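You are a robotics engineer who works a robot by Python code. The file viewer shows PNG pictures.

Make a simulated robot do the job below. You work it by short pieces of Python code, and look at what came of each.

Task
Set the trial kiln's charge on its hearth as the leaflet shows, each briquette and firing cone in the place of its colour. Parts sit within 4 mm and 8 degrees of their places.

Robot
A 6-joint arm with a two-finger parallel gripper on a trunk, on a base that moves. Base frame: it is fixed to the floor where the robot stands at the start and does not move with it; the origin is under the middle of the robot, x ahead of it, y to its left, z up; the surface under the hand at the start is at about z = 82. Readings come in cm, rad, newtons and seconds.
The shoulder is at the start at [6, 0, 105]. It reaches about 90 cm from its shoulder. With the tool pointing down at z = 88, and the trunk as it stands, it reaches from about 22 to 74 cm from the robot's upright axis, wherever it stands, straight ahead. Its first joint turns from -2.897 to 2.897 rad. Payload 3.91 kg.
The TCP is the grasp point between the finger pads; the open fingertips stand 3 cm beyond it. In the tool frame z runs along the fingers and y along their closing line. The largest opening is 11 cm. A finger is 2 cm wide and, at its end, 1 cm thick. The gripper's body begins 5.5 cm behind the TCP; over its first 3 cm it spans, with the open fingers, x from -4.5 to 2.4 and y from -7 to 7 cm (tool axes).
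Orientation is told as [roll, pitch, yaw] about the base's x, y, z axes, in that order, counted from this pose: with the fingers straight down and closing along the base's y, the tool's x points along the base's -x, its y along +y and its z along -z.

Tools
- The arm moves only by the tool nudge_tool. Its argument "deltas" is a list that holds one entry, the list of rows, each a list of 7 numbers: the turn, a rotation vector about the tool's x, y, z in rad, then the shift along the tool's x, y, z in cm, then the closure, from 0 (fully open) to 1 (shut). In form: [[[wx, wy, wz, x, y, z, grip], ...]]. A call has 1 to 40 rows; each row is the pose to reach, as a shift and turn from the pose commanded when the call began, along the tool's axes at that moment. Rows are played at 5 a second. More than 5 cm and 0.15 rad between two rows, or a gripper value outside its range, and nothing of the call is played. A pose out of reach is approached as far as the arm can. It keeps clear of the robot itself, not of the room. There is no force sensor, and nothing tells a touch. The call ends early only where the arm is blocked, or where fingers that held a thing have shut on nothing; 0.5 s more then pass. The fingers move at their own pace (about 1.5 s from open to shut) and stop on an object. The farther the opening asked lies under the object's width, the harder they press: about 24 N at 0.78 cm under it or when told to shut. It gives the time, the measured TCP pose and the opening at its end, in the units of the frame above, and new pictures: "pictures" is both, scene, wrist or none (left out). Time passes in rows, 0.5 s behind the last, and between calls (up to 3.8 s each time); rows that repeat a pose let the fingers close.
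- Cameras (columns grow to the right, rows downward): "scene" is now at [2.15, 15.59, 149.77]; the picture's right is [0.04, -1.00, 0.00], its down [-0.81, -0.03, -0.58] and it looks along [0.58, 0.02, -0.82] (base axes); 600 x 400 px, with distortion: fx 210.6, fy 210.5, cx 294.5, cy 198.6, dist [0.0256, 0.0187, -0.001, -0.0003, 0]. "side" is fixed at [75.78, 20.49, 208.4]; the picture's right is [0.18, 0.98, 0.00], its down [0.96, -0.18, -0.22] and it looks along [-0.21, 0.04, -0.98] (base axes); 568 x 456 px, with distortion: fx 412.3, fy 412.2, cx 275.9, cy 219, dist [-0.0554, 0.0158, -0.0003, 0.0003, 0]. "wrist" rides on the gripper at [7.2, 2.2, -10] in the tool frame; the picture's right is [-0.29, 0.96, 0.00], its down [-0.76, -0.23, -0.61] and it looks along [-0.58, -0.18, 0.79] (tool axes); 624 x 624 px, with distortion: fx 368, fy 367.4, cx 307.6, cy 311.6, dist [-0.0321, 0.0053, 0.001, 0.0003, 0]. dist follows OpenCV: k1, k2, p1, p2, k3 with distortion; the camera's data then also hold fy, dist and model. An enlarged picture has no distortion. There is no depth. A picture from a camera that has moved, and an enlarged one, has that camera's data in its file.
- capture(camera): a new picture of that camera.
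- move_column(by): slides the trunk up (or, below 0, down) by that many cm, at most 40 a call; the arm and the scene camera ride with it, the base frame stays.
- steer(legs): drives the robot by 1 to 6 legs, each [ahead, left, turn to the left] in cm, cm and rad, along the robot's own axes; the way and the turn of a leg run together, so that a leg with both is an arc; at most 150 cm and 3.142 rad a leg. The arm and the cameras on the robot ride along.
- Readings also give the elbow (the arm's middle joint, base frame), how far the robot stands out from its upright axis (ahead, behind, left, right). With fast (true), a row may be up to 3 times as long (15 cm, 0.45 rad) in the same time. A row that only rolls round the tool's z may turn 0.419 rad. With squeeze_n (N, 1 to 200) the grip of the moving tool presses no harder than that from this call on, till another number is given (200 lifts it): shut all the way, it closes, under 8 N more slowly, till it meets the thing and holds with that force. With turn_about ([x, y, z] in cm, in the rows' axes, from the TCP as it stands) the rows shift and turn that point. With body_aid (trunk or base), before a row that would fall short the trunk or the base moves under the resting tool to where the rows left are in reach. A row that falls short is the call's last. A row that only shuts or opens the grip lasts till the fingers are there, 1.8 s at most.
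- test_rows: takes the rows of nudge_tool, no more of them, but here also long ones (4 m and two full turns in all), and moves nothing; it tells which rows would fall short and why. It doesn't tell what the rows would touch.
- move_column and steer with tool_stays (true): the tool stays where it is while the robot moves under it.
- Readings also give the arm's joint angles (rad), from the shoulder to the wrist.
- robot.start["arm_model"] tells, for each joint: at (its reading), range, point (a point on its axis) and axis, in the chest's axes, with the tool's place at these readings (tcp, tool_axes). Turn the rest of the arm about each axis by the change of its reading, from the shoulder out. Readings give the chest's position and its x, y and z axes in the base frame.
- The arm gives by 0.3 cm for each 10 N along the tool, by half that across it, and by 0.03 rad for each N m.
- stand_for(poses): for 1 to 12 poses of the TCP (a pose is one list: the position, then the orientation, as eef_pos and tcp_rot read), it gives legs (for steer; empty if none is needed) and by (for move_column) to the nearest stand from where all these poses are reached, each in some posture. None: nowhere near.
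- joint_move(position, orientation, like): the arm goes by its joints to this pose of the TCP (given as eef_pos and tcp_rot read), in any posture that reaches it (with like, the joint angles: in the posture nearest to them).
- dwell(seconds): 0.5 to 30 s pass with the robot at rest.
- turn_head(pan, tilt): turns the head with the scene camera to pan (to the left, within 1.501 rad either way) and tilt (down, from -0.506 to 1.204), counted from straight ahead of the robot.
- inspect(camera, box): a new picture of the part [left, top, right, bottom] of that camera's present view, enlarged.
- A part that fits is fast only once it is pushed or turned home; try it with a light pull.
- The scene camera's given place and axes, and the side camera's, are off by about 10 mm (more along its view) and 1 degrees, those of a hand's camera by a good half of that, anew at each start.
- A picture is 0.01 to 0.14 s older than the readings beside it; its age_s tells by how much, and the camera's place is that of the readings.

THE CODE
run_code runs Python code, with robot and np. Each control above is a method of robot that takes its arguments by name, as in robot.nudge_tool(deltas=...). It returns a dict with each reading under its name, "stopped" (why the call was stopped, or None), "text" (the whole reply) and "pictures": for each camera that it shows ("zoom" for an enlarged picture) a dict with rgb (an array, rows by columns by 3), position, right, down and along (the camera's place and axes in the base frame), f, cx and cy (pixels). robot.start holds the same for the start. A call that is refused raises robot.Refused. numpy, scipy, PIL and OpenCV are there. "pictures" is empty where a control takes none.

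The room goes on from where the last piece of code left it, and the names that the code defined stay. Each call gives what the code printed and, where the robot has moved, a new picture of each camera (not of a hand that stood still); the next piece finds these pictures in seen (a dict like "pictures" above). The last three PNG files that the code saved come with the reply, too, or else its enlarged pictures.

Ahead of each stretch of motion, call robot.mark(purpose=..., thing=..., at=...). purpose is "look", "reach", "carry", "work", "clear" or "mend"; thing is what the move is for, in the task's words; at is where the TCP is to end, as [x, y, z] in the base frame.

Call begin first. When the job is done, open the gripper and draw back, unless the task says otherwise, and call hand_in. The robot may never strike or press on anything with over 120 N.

Request:
begin()

```text
The code runs in /workdir/runs/start0.
time_s: 0.0
eef_pos: [36.35, -16.0, 112.15]
tcp_rot: [0.001, -0.001, 0.002]
opening: 11.01
joint angles: [0.489, 0.131, 0.0, 1.614, 0.0, 1.396, -0.489]
elbow: [7.6, -0.77, 141.65]
trunk travel left (down, up): [-49.0, 10.0]
robot x, y, heading: [0.24, -0.07, -0.0]
stands out: [41.6, 29.6, 29.6, 29.6]
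chest position: [0.03, -0.07, 104.84]
chest axes: [[1.0, 0.0, -0.0002], [0.0, 1.0, -0.0002], [0.0002, 0.0002, 1.0]]
head pan, tilt: [0.035, 0.953]
at 0 s; pictures: scene, wrist, side
```

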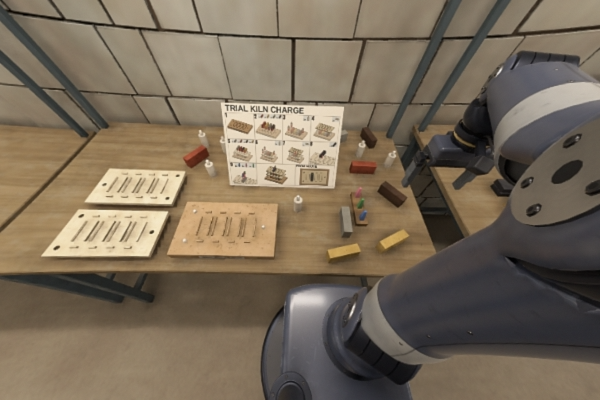

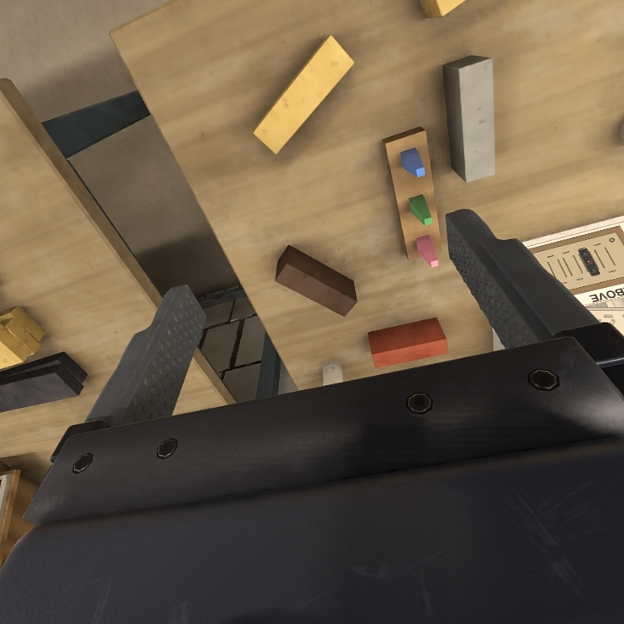

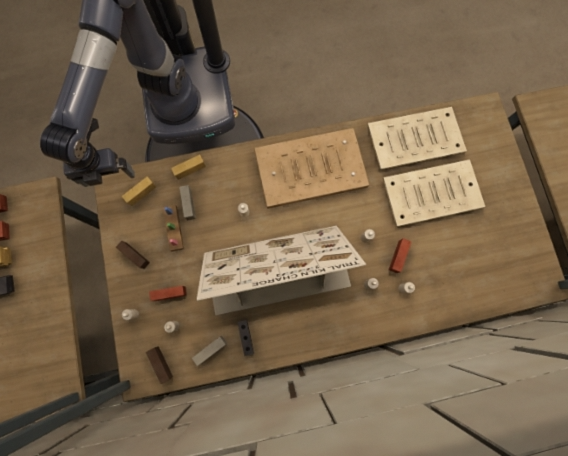

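```python
from PIL import Image
def save(p,name,scale=1):
    im=Image.fromarray(p['rgb'].astype(np.uint8))
    if scale!=1: im=im.resize((int(im.width*scale),int(im.height*scale)),Image.LANCZOS)
    im.save(name)
r=robot.inspect(camera='scene',box=[215,95,350,195])
print(r['text']); z=r['pictures']['zoom']; print({k:v for k,v in z.items() if k!='rgb'}, z['rgb'].shape)
save(z,'leaf.png',2)
print(robot.start.keys()); print(robot.start['arm_model'])
```

```text
3.99 times; it has an f, cx and cy of its own
{'position': array([  2.15,  15.59, 149.77]), 'right': array([ 3.550e-02, -9.994e-01,  2.000e-04]), 'down': array([-0.815 , -0.029 , -0.5788]), 'along': array([ 0.5784,  0.0204, -0.8155]), 'f': 840.0, 'cx': 347.4, 'cy': 409.8, 'age_s': 0.128} (396, 600, 3)
dict_keys(['stopped', 'text', 'time_s', 'eef_pos', 'tcp_rot', 'opening', 'joint angles', 'elbow', 'trunk travel left (down, up)', 'robot x, y, heading', 'stands out', 'chest position', 'chest axes', 'head pan, tilt', 'pictures', 'arm_model'])
{'at': [0.48799, 0.13107, 0.0, 1.61478, 0.0, 1.39574, -0.48799], 'range': [[-2.86234, 2.86234], [-1.46608, 2.05949], [0.0, 0.0], [0.03491, 2.6529], [-2.86234, 2.86234], [-2.00713, 2.00713], [-3.00197, 3.00197]], 'point': [[5.98, -0.02, -16.55], [5.98, -0.02, 0.02], [7.24, -0.69, 10.84], [7.55, -0.86, 36.5], [16.44, -5.58, 31.67], [36.31, -16.13, 27.69], [36.31, -16.13, 20.69]], 'axis': [[0.0002, 0.0002, -1.0], [0.4689, 0.8833, 0.0003], [0.0, 0.0, 0.0], [0.4689, 0.8833, 0.0003], [0.8698, -0.4617, -0.1741], [0.4689, 0.8833, 0.0002], [0.0001, 0.0002, -1.0]], 'slides': [False, False, False, False, False, False, False], 'tcp': [36.31, -16.13, 7.19], 'tool_axes': [[-1.0, -0.0001, -0.0001], [-0.0001, 1.0, 0.0002], [0.0001, 0.0002, -1.0]]}
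at 0 s; pictures: leaf.png
```

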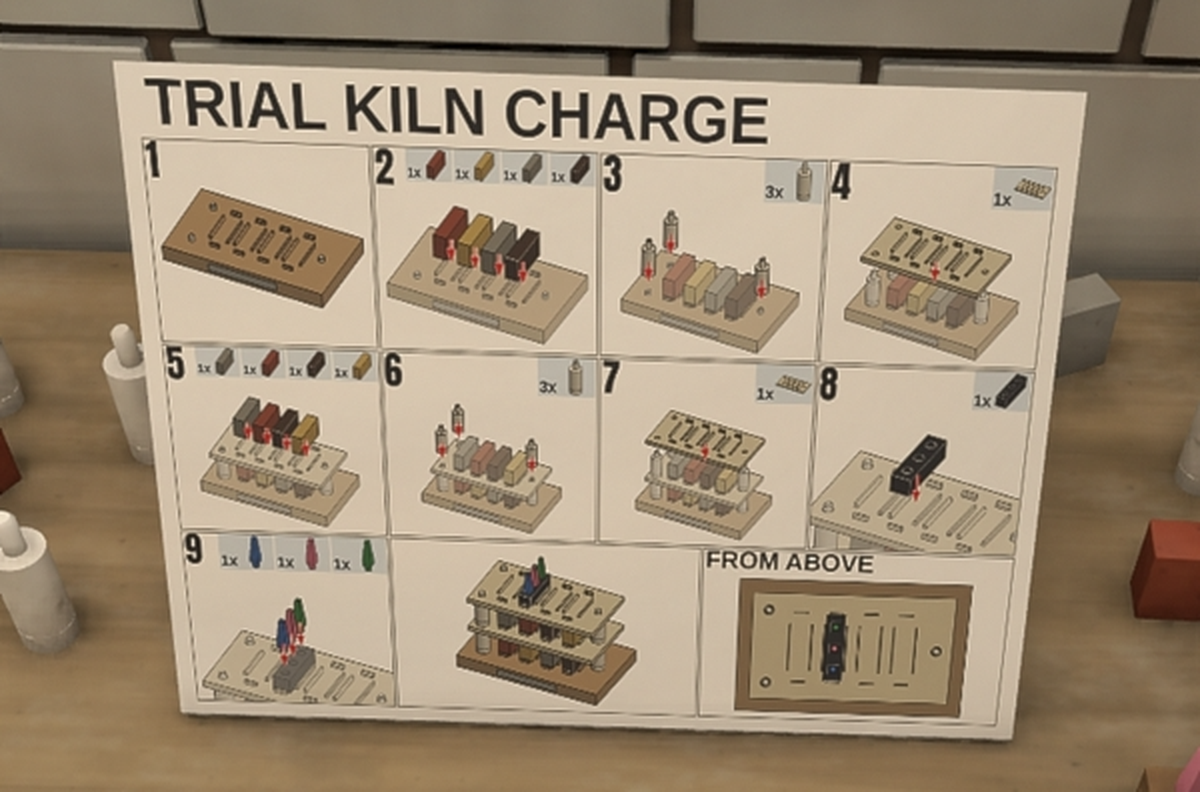

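```python
def zoom(cam,box,name=None,scale=2):
    r=robot.inspect(camera=cam,box=box); z=r['pictures']['zoom']
    if name: save(z,name,scale)
    return z
z=zoom('scene',[222,110,292,150],'a.png',2)
z=zoom('scene',[222,135,292,190],'b.png',2)
z=zoom('scene',[275,135,345,190],'c.png',2)
```

```text
at 0 s; pictures: a.png, b.png, c.png
```

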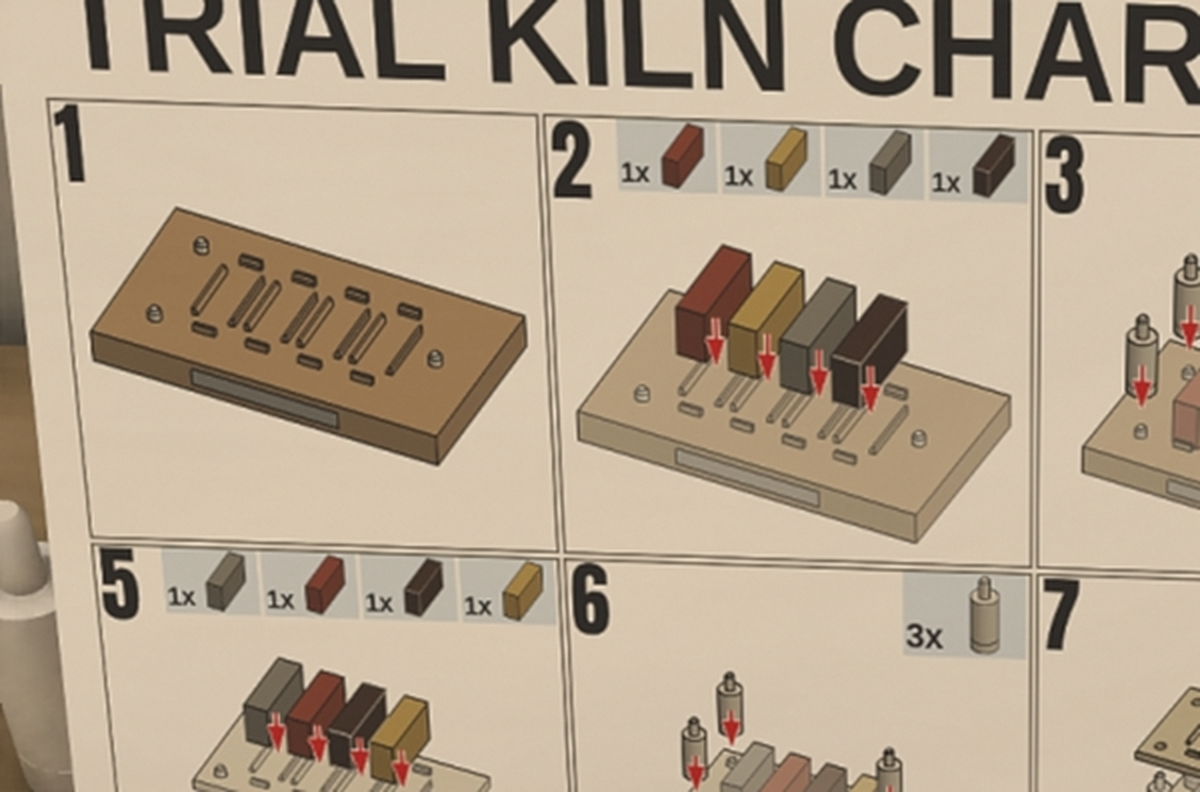

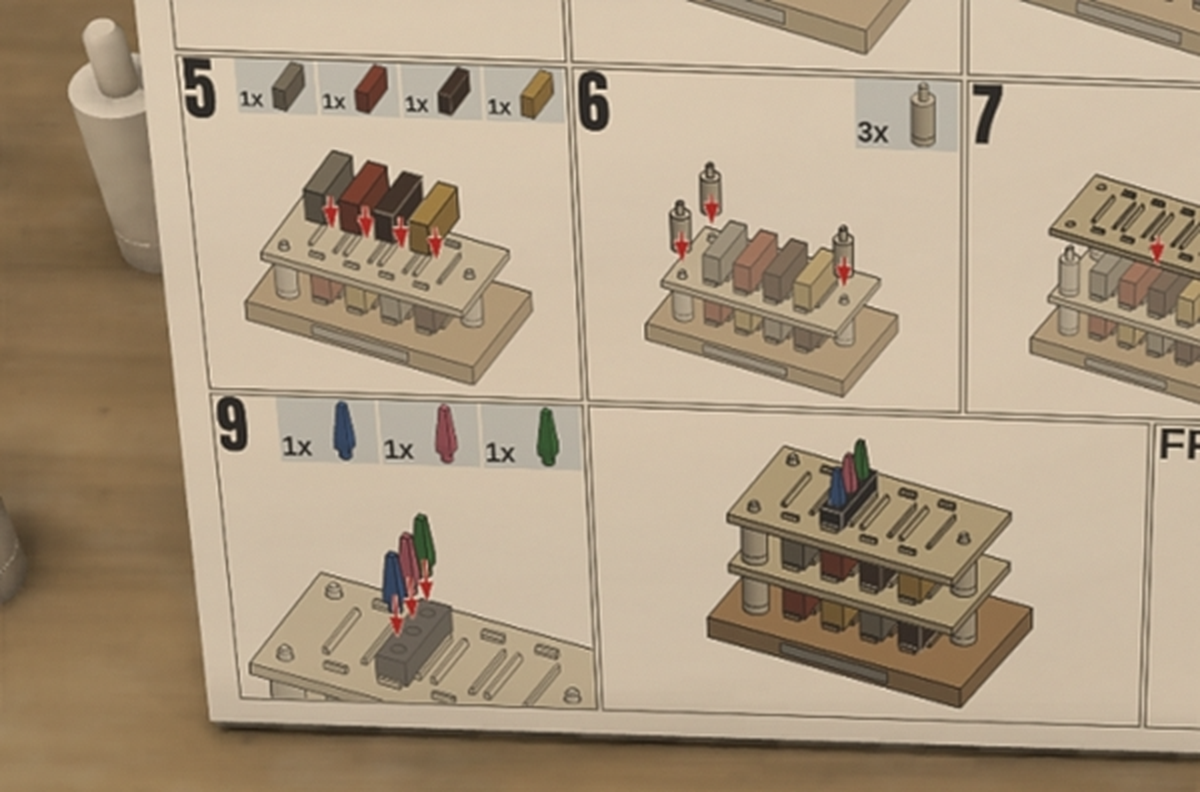

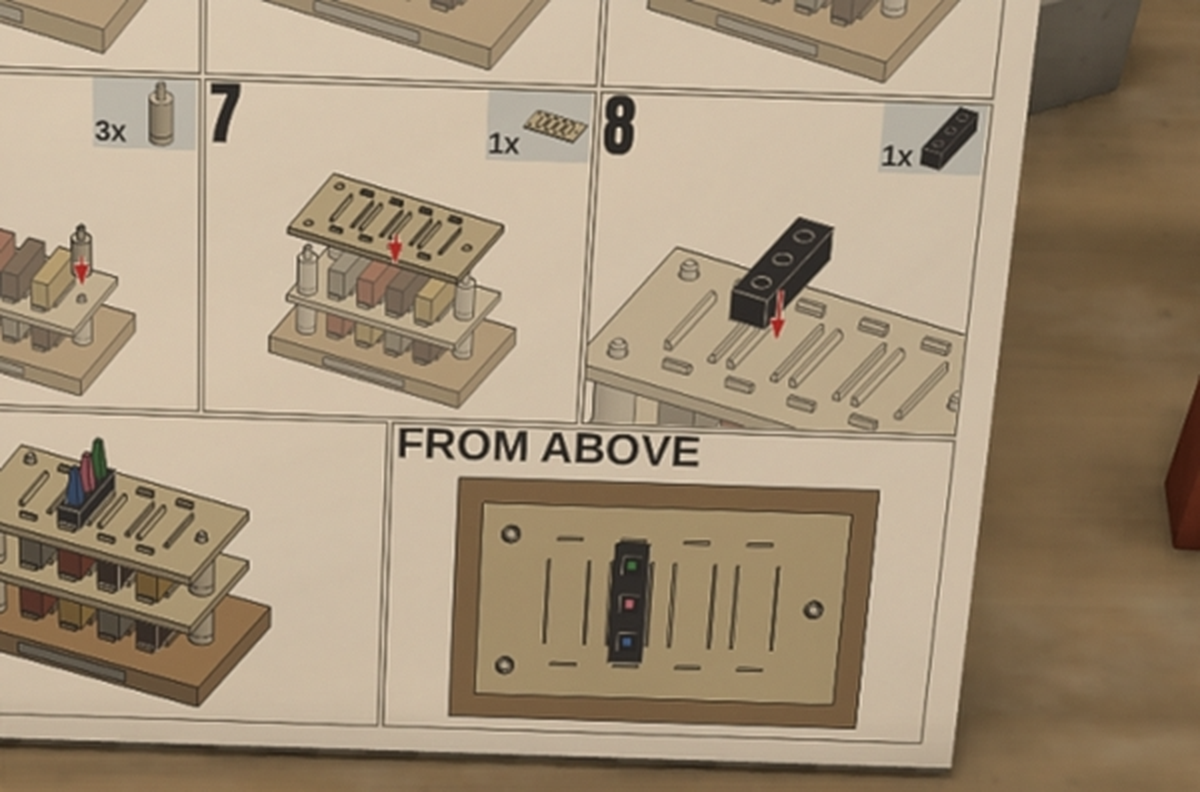

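```python
z=zoom('scene',[160,190,290,270],'a.png',2)
z=zoom('scene',[35,160,195,270],'b.png',2)
z=zoom('scene',[280,120,430,270],'c.png',2)
```

```text
at 0 s; pictures: a.png, b.png, c.png
```

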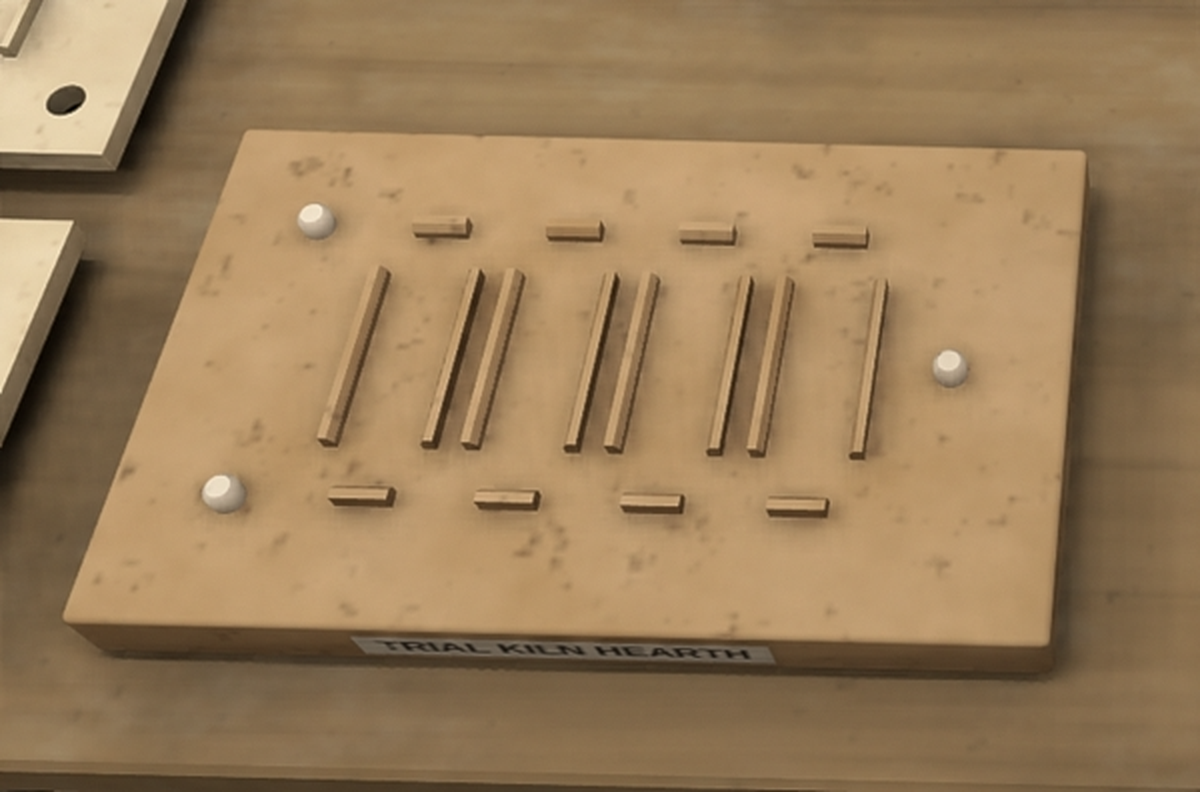

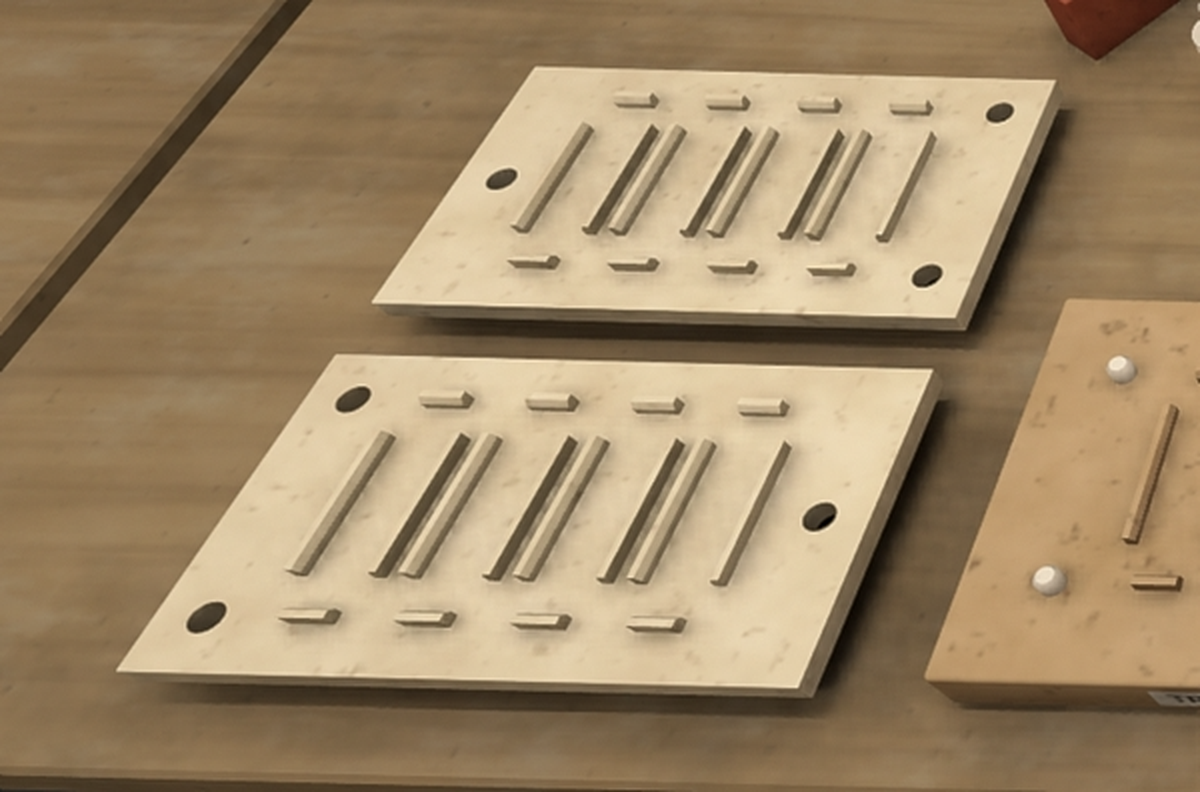

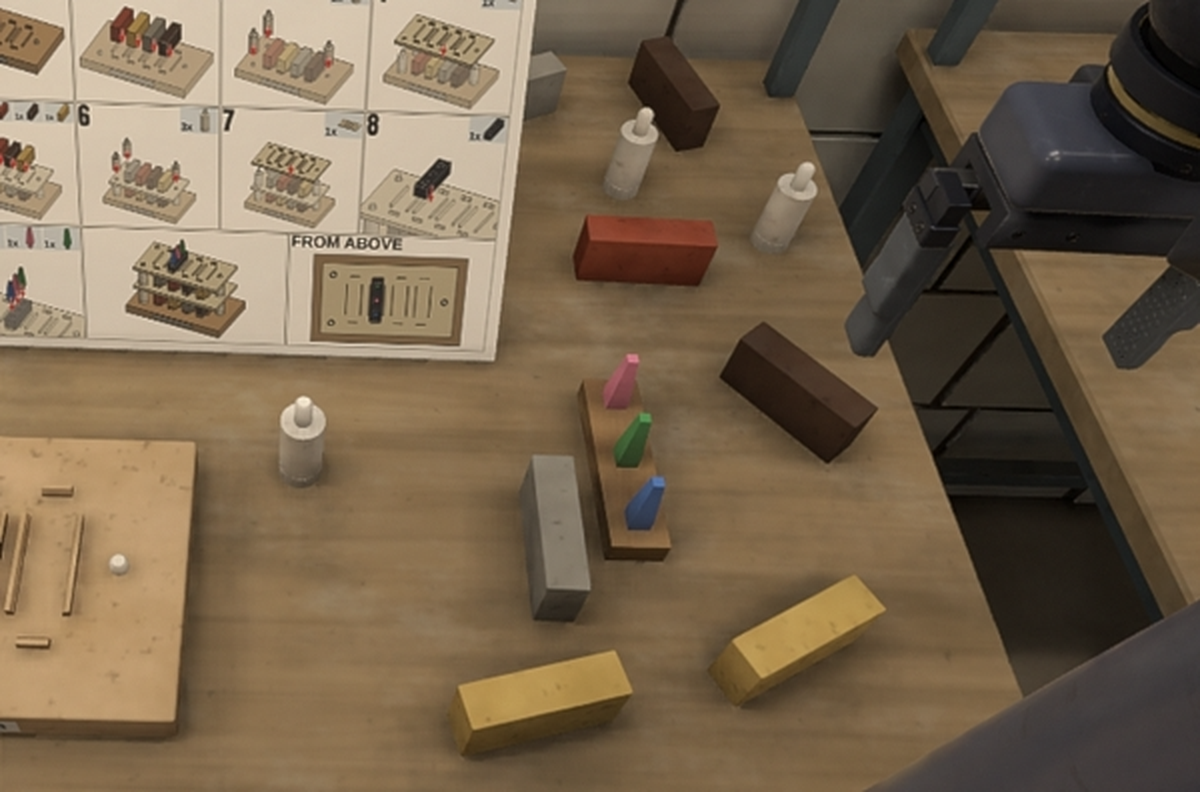

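```python
z=zoom('side',[245,95,495,245],'a.png',2)
z=zoom('side',[100,140,270,290],'b.png',2)
z=zoom('side',[100,260,280,400],'c.png',2)
```

```text
at 0 s; pictures: a.png, b.png, c.png
```

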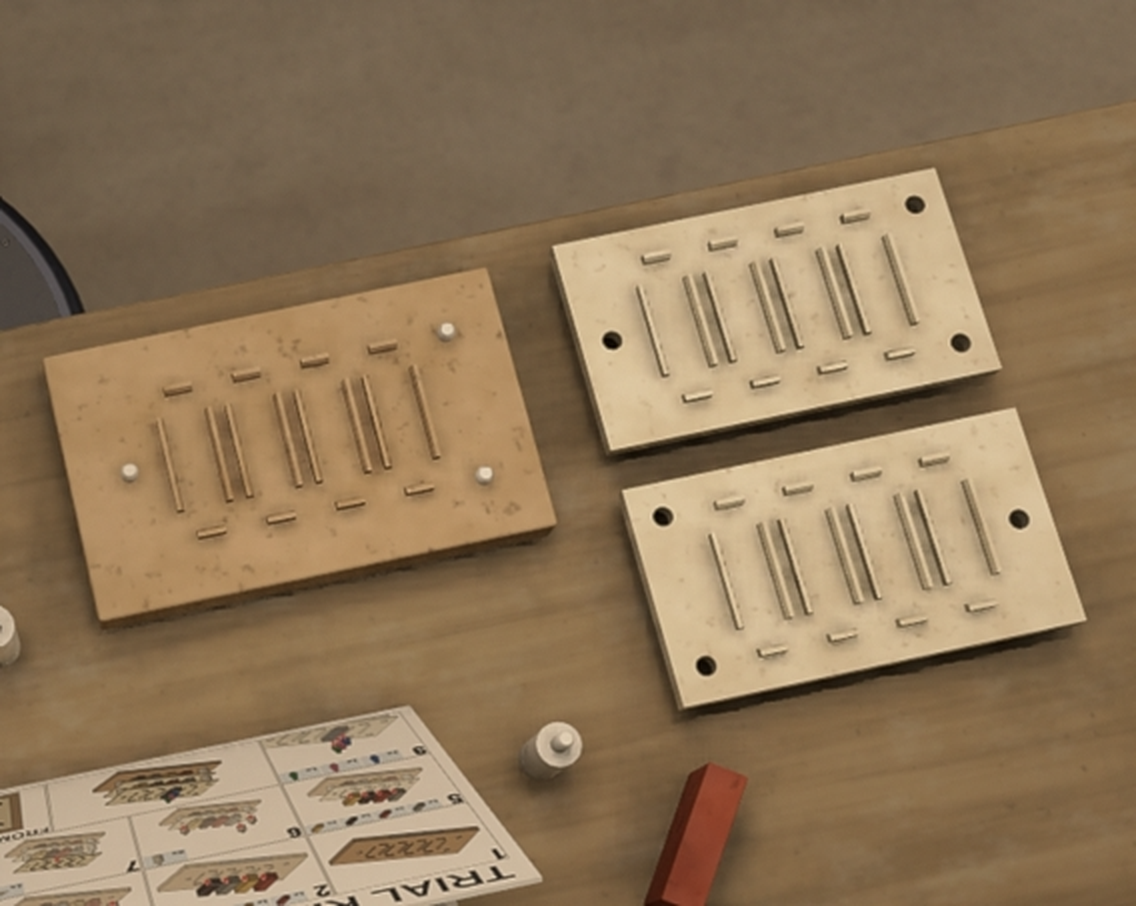

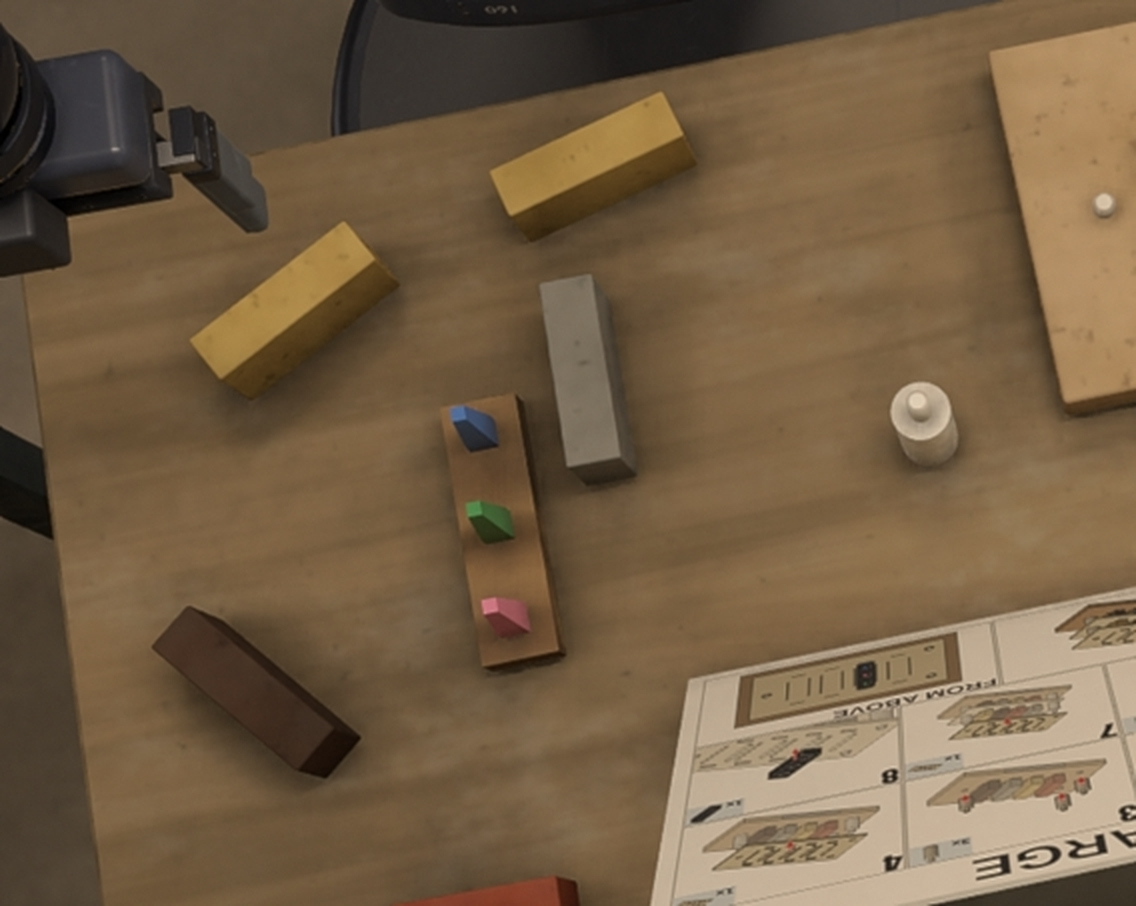

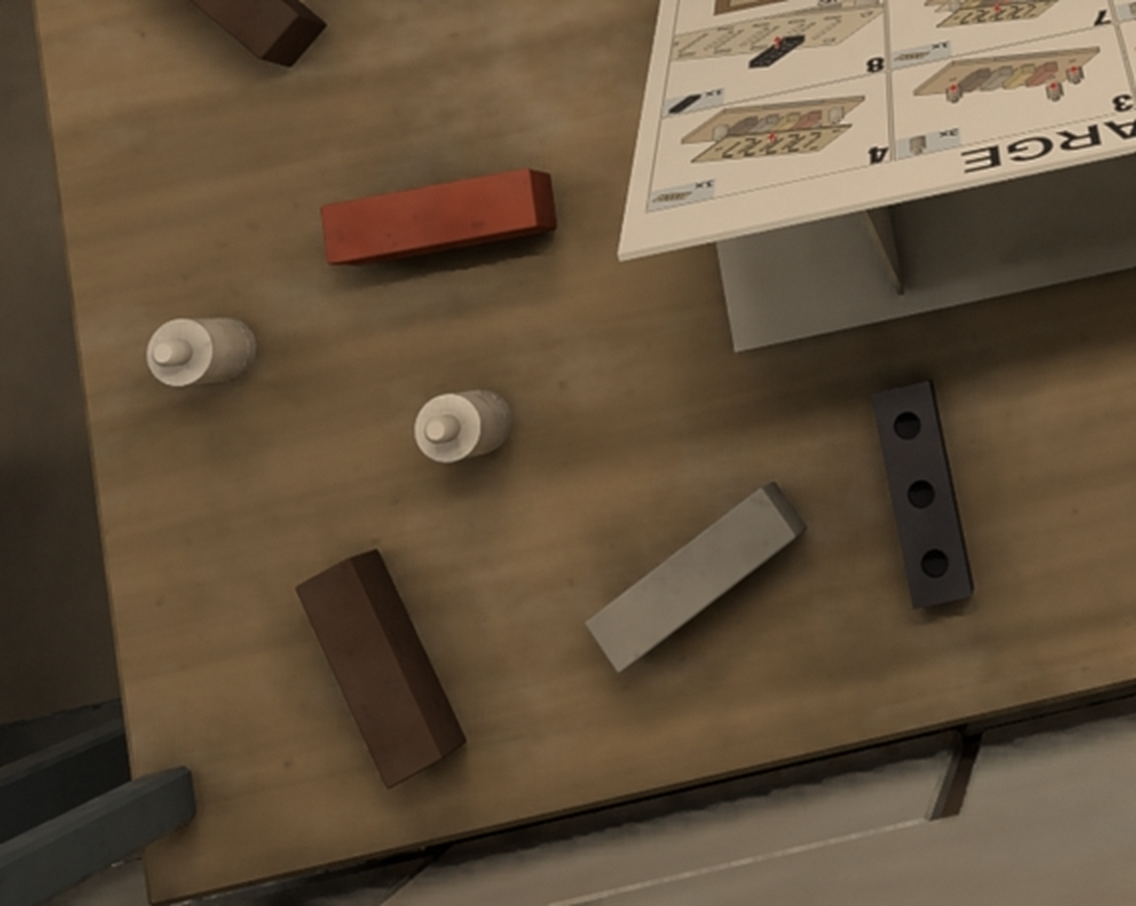

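```python
z=zoom('side',[300,200,460,330],'a.png',2)
z=zoom('scene',[170,115,250,195],'b.png',2)
r=robot.capture(camera='side'); save(r['pictures']['side'],'c.png',2.5)
S0=robot.start['pictures']
for k in S0: print(k,{a:b for a,b in S0[k].items() if a!='rgb'})
import cv2
def ray(p,u,v):
    if 'dist' in p and p.get('dist') is not None:
        K=np.array([[p['f'],0,p['cx']],[0,p.get('fy',p['f']),p['cy']],[0,0,1.]])
        x,y=cv2.undistortPoints(np.array([[[u,v]]],float),K,np.array(p['dist'],float))[0,0]
    else:
        x=(u-p['cx'])/p['f']; y=(v-p['cy'])/p['f']
    d=np.array(p['right'])*x+np.array(p['down'])*y+np.array(p['along'])
    return np.array(p['position'],float),d/np.linalg.norm(d)
def hit(p,u,v,z):
    o,d=ray(p,u,v); return o+d*(z-o[2])/d[2]
for n,(u,v) in dict(hearth=(312,167),shA=(417,137),shB=(434,192),y1=(188,167),y2=(137,190),g1=(186,203),cones=(174,228),br1=(132,254),r1=(168,293),p1=(132,315),p2=(173,327),br2=(160,365),g2=(209,351),holder=(246,338),p3=(244,210),p4=(368,235),r2=(400,256),p5=(372,284),p6=(406,288),tl=(91,178),tr=(498,93),bl=(123,400),br=(566,297)).items():
    print(n,hit(S0['side'],u,v,83).round(1))
```

```text
scene {'position': array([  2.15,  15.59, 149.77]), 'right': array([ 3.550e-02, -9.994e-01,  2.000e-04]), 'down': array([-0.815 , -0.029 , -0.5788]), 'along': array([ 0.5784,  0.0204, -0.8155]), 'f': 210.6, 'cx': 294.5, 'cy': 198.6, 'fy': 210.5, 'dist': array([ 0.0256,  0.0187, -0.001 , -0.0003,  0.    ]), 'model': 'radial', 'age_s': 0.128}
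wrist {'position': array([ 29.27, -13.93, 122.01]), 'right': array([ 0.2898,  0.9571, -0.0018]), 'down': array([ 0.761 , -0.2294,  0.6069]), 'along': array([ 0.5805, -0.1772, -0.7948]), 'f': 368.0, 'cx': 307.6, 'cy': 311.6, 'fy': 367.4, 'dist': array([-0.0321,  0.0053,  0.001 ,  0.0003,  0.    ]), 'model': 'radial', 'age_s': 0.11}
side {'position': array([ 75.78,  20.49, 208.4 ]), 'right': array([0.1823, 0.9832, 0.    ]), 'down': array([ 0.9599, -0.178 , -0.2164]), 'along': array([-0.2128,  0.0395, -0.9763]), 'f': 412.3, 'cx': 275.9, 'cy': 219.0, 'fy': 412.2, 'dist': array([-0.0554,  0.0158, -0.0003,  0.0003,  0.    ]), 'model': 'radial', 'age_s': 0.129}
hearth [33.8 40.1 83. ]
shA [29.8 76.2 83. ]
shB [49.  76.7 83. ]
y1 [26.4  0.9 83. ]
y2 [ 31.1 -16.2  83. ]
g1 [38.2 -1.4 83. ]
cones [45.5 -6.1 83. ]
br1 [ 51.2 -20.   83. ]
r1 [ 65.  -10.6  83. ]
p1 [ 69.5 -22.1  83. ]
p2 [ 75.1 -10.4  83. ]
br2 [ 85.2 -15.7  83. ]
g2 [83.8 -0.9 83. ]
holder [82.1 10.4 83. ]
p3 [43.8 16.3 83. ]
p4 [58.6 52.7 83. ]
r2 [66.8 60.9 83. ]
p5 [73.5 50.4 83. ]
p6 [76.6 60.3 83. ]
tl [ 24.3 -30.6  83. ]
tr [ 19.  108.1  83. ]
bl [ 93.  -27.6  83. ]
br [ 88.8 108.5  83. ]
at 0 s; pictures: a.png, b.png, c.png
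```

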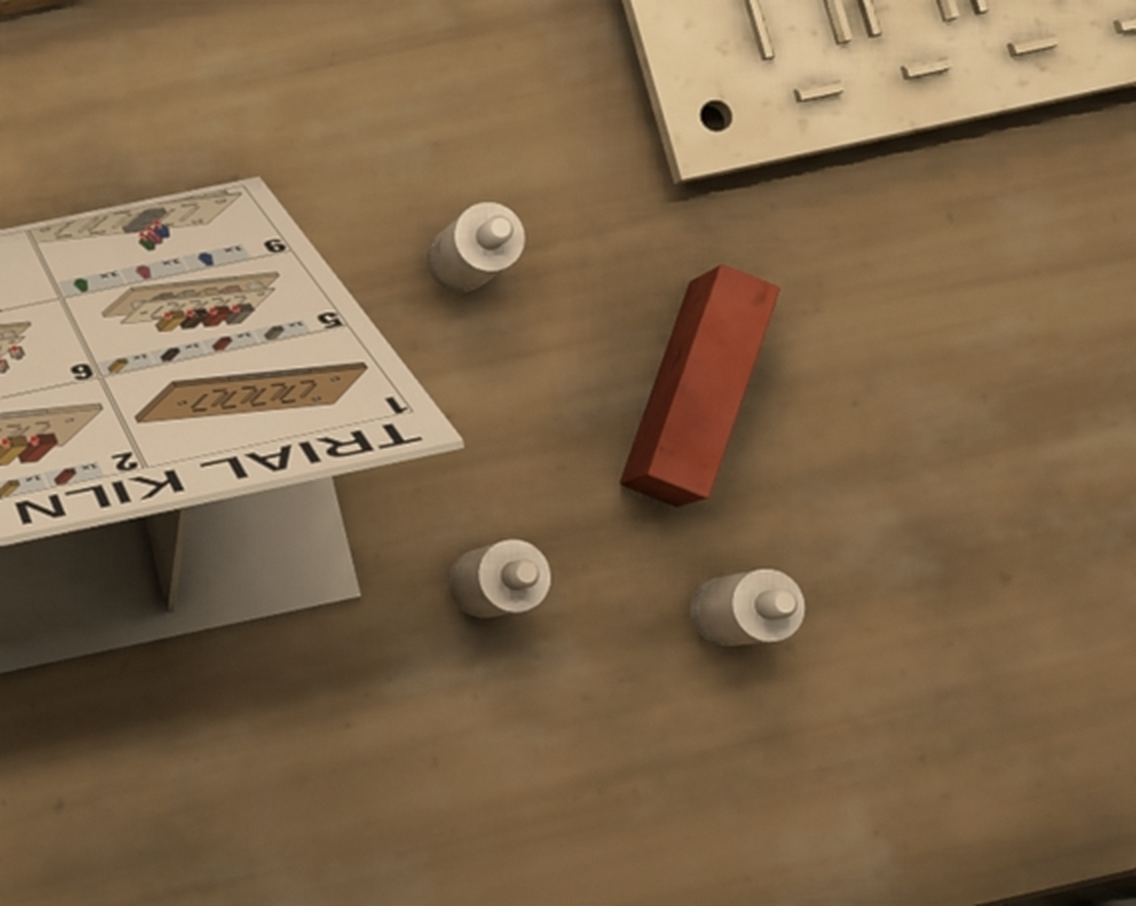

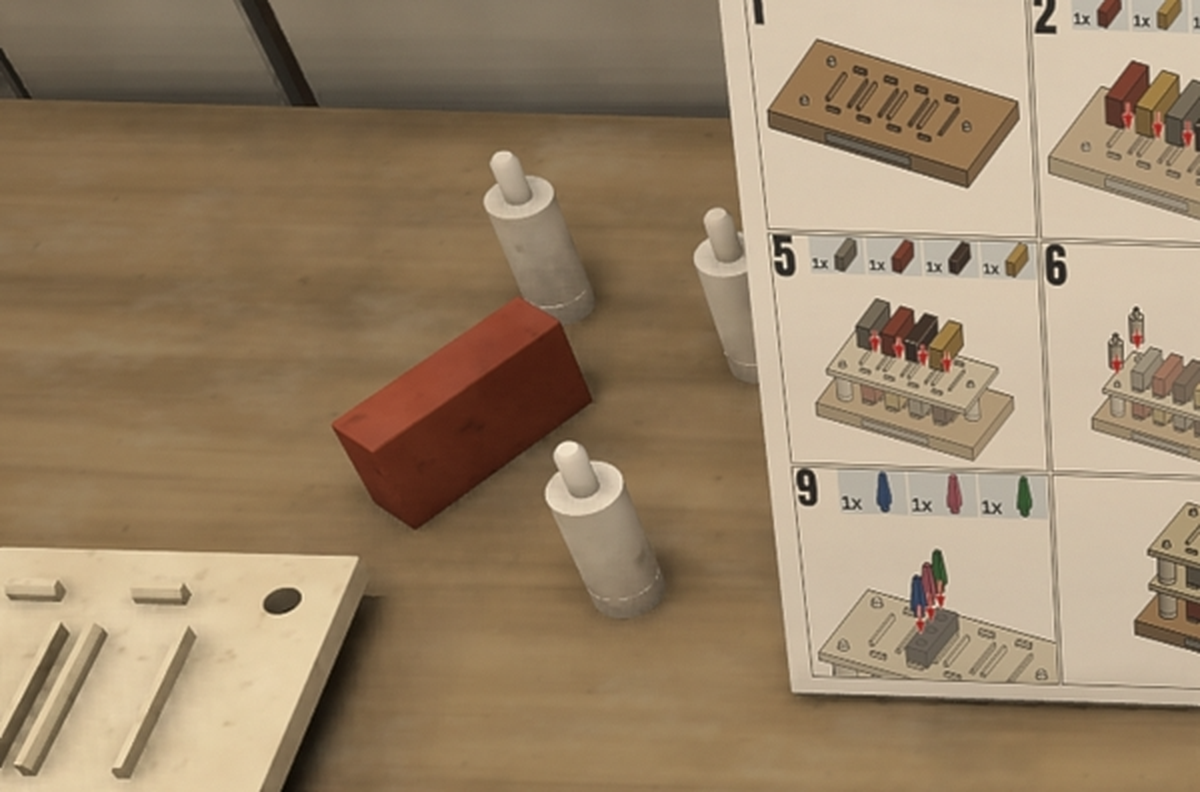

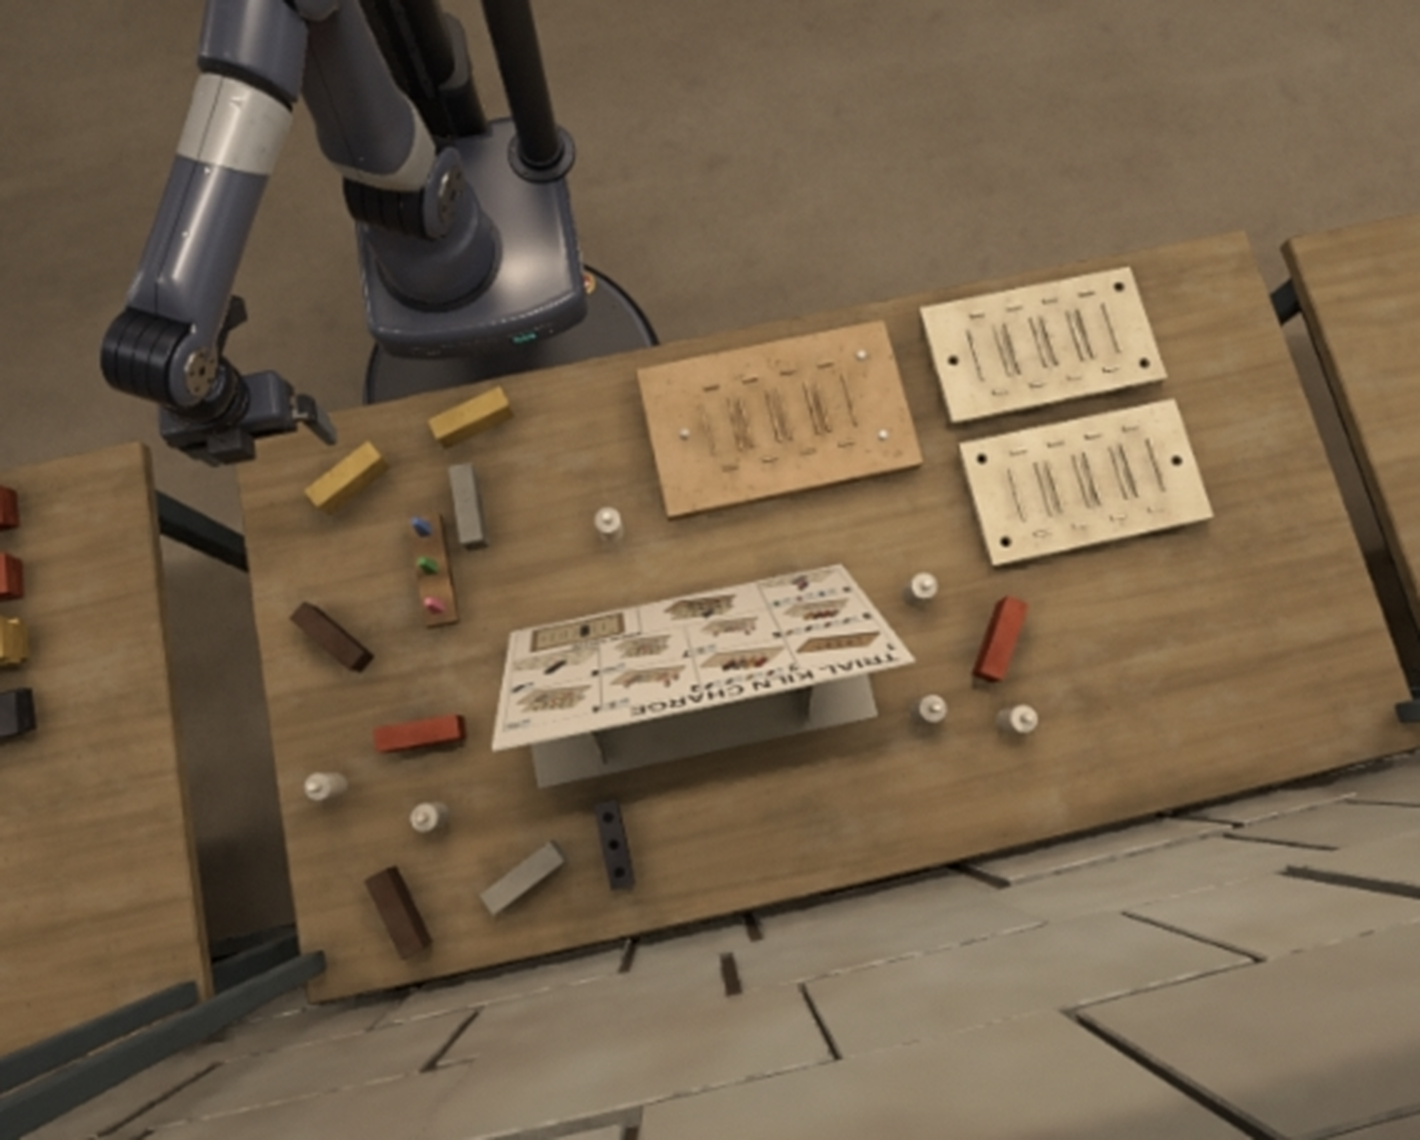

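```python
z=zoom('scene',[120,200,195,265],'a.png',2)
z=zoom('scene',[125,160,200,215],'b.png',2)
z=zoom('scene',[195,205,255,245],'c.png',2)
```

```text
at 0 s; pictures: a.png, b.png, c.png
```

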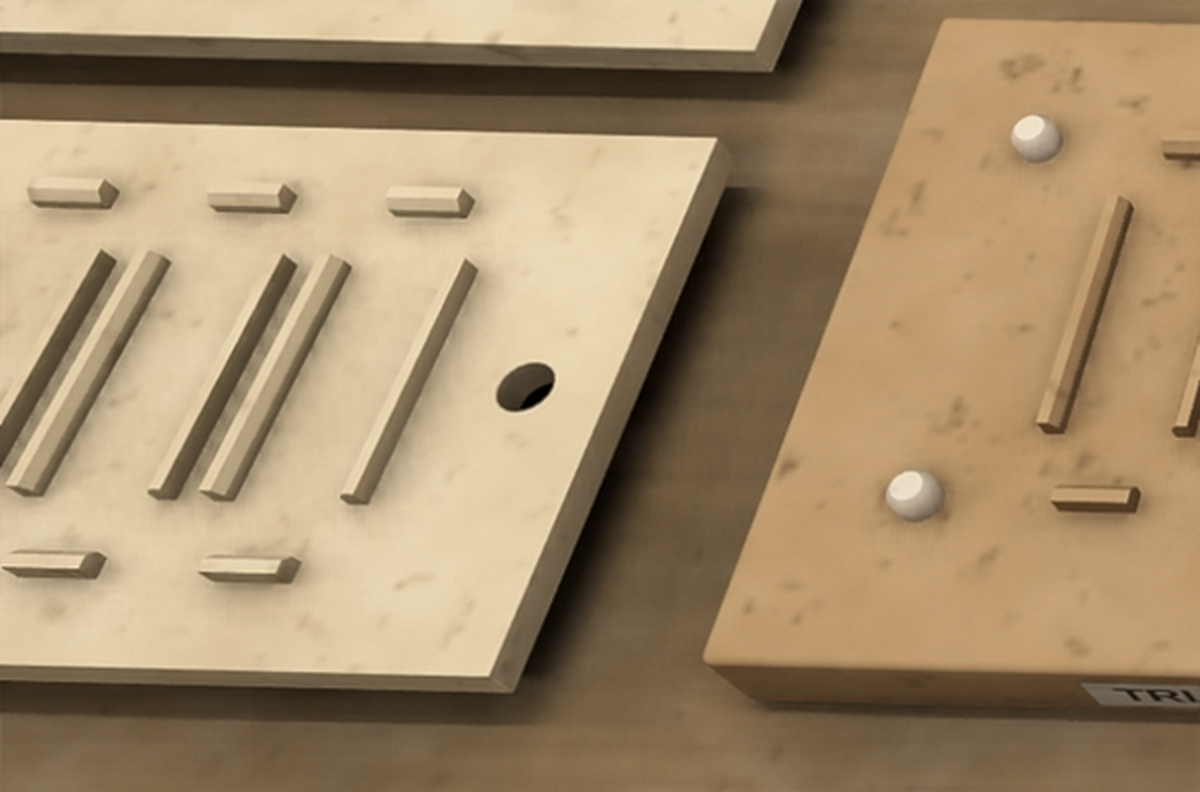

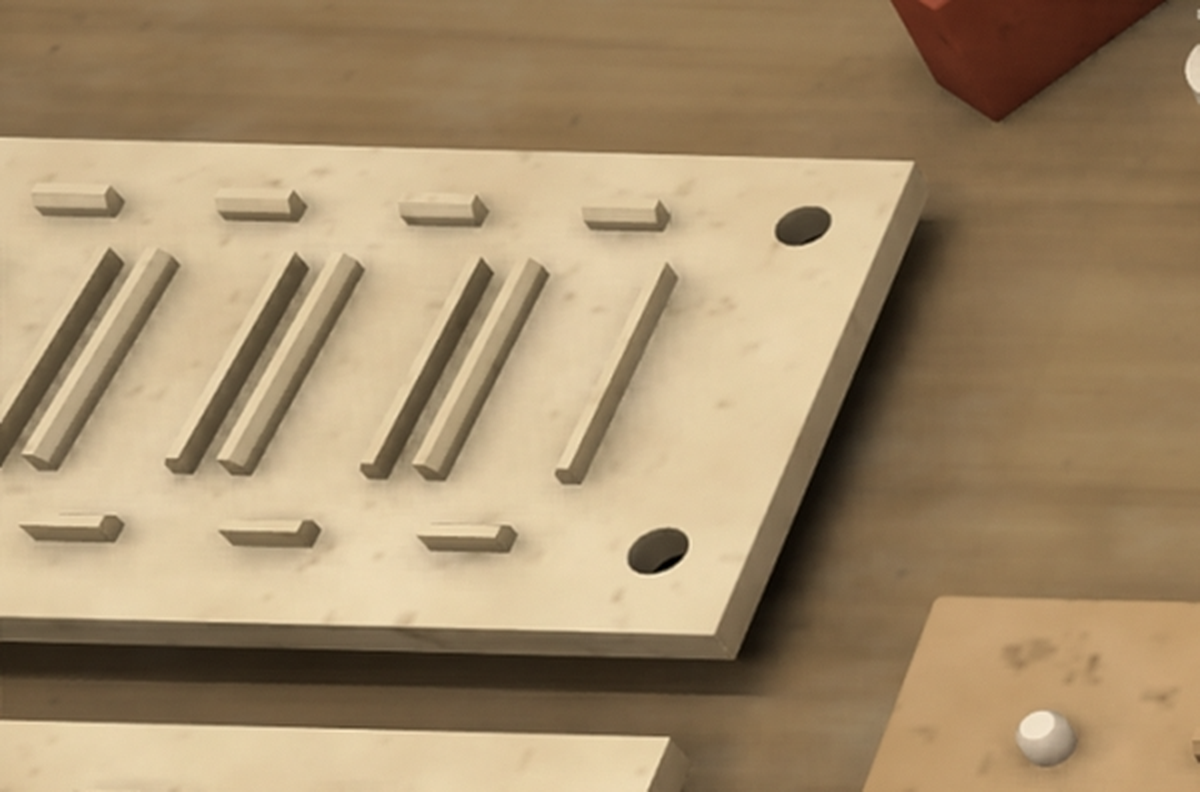

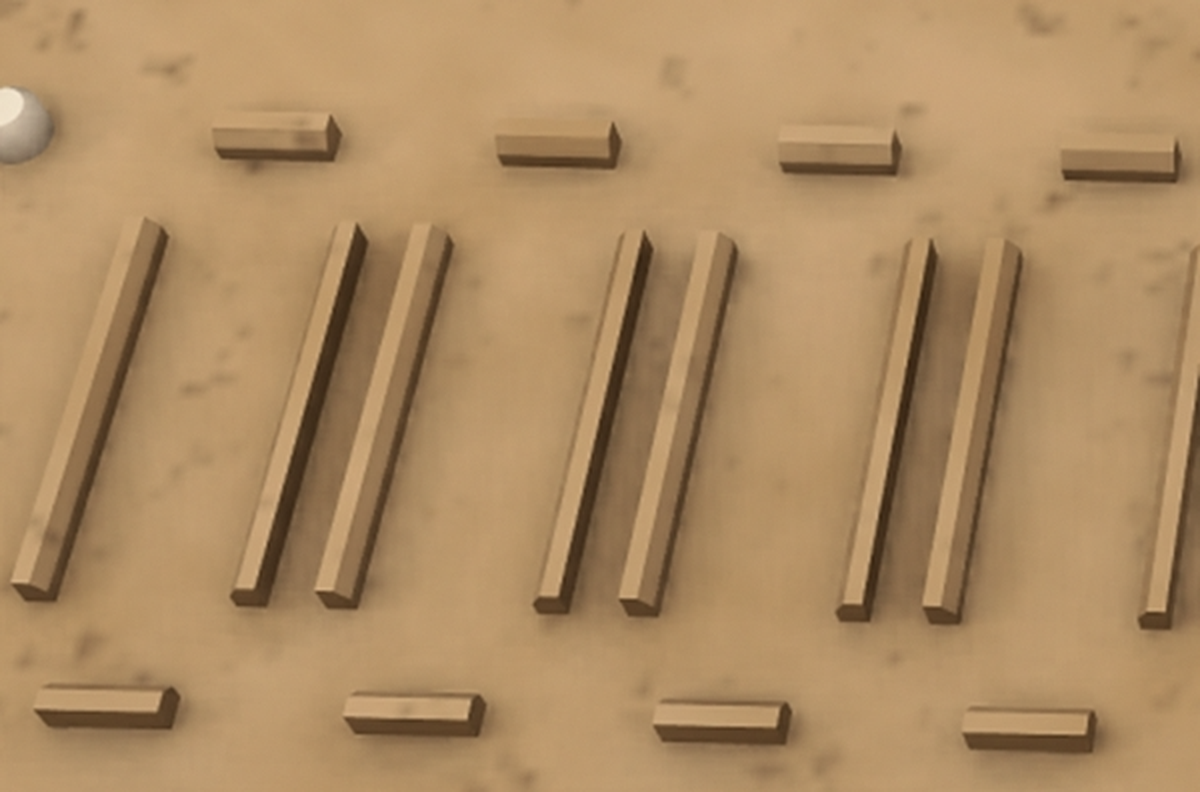

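```python
P={}
for n,(c,b) in dict(SA=('scene',[160,190,290,270]),SB=('scene',[35,160,195,270]),SC=('scene',[280,120,430,270]),SD=('scene',[170,115,250,195]),TA=('side',[245,95,495,245]),TB=('side',[100,140,270,290]),TC=('side',[100,260,280,400]),TD=('side',[300,200,460,330]),SL=('scene',[215,95,350,195])).items():
    P[n]=zoom(c,b); P[n]['cam']=c
P['W0']=zoom('wrist',[190,0,570,380],'a.png',2); P['W0']['cam']='wrist'
P['SG']=zoom('scene',[390,120,510,200],'b.png',2); P['SG']['cam']='scene'
P['TG']=zoom('side',[50,120,150,200],'c.png',2); P['TG']['cam']='side'
for n in P: print(n,P[n]['f'],P[n]['cx'],P[n]['cy'],P[n]['rgb'].shape,P[n]['position'],P[n]['along'])
```

```text
SA 985.9 621.0 51.1 (396, 600, 3) [  2.15  15.59 149.77] [ 0.5784  0.0204 -0.8155]
SB 764.4 919.5 138.6 (396, 600, 3) [  2.15  15.59 149.77] [ 0.5784  0.0204 -0.8155]
SC 557.3 142.0 206.9 (396, 600, 3) [  2.15  15.59 149.77] [ 0.5784  0.0204 -0.8155]
SD 1047.1 715.9 413.0 (396, 600, 3) [  2.15  15.59 149.77] [ 0.5784  0.0204 -0.8155]
TA 920.9 69.4 338.1 (453, 568, 3) [ 75.78  20.49 208.4 ] [-0.2128  0.0395 -0.9763]
TB 1230.1 558.3 238.4 (453, 568, 3) [ 75.78  20.49 208.4 ] [-0.2128  0.0395 -0.9763]
TC 1275.5 555.2 -122.8 (453, 568, 3) [ 75.78  20.49 208.4 ] [-0.2128  0.0395 -0.9763]
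TD 1417.7 -78.6 65.7 (453, 568, 3) [ 75.78  20.49 208.4 ] [-0.2128  0.0395 -0.9763]
SL 840.0 347.4 409.8 (396, 600, 3) [  2.15  15.59 149.77] [ 0.5784  0.0204 -0.8155]
W0 584.0 192.2 513.7 (624, 624, 3) [ 29.27 -13.93 122.01] [ 0.5805 -0.1772 -0.7948]
SG 1052.3 -453.2 388.1 (396, 600, 3) [  2.15  15.59 149.77] [ 0.5784  0.0204 -0.8155]
TG 2259.6 1261.9 555.2 (453, 568, 3) [ 75.78  20.49 208.4 ] [-0.2128  0.0395 -0.9763]
at 0 s; pictures: a.png, b.png, c.png
```

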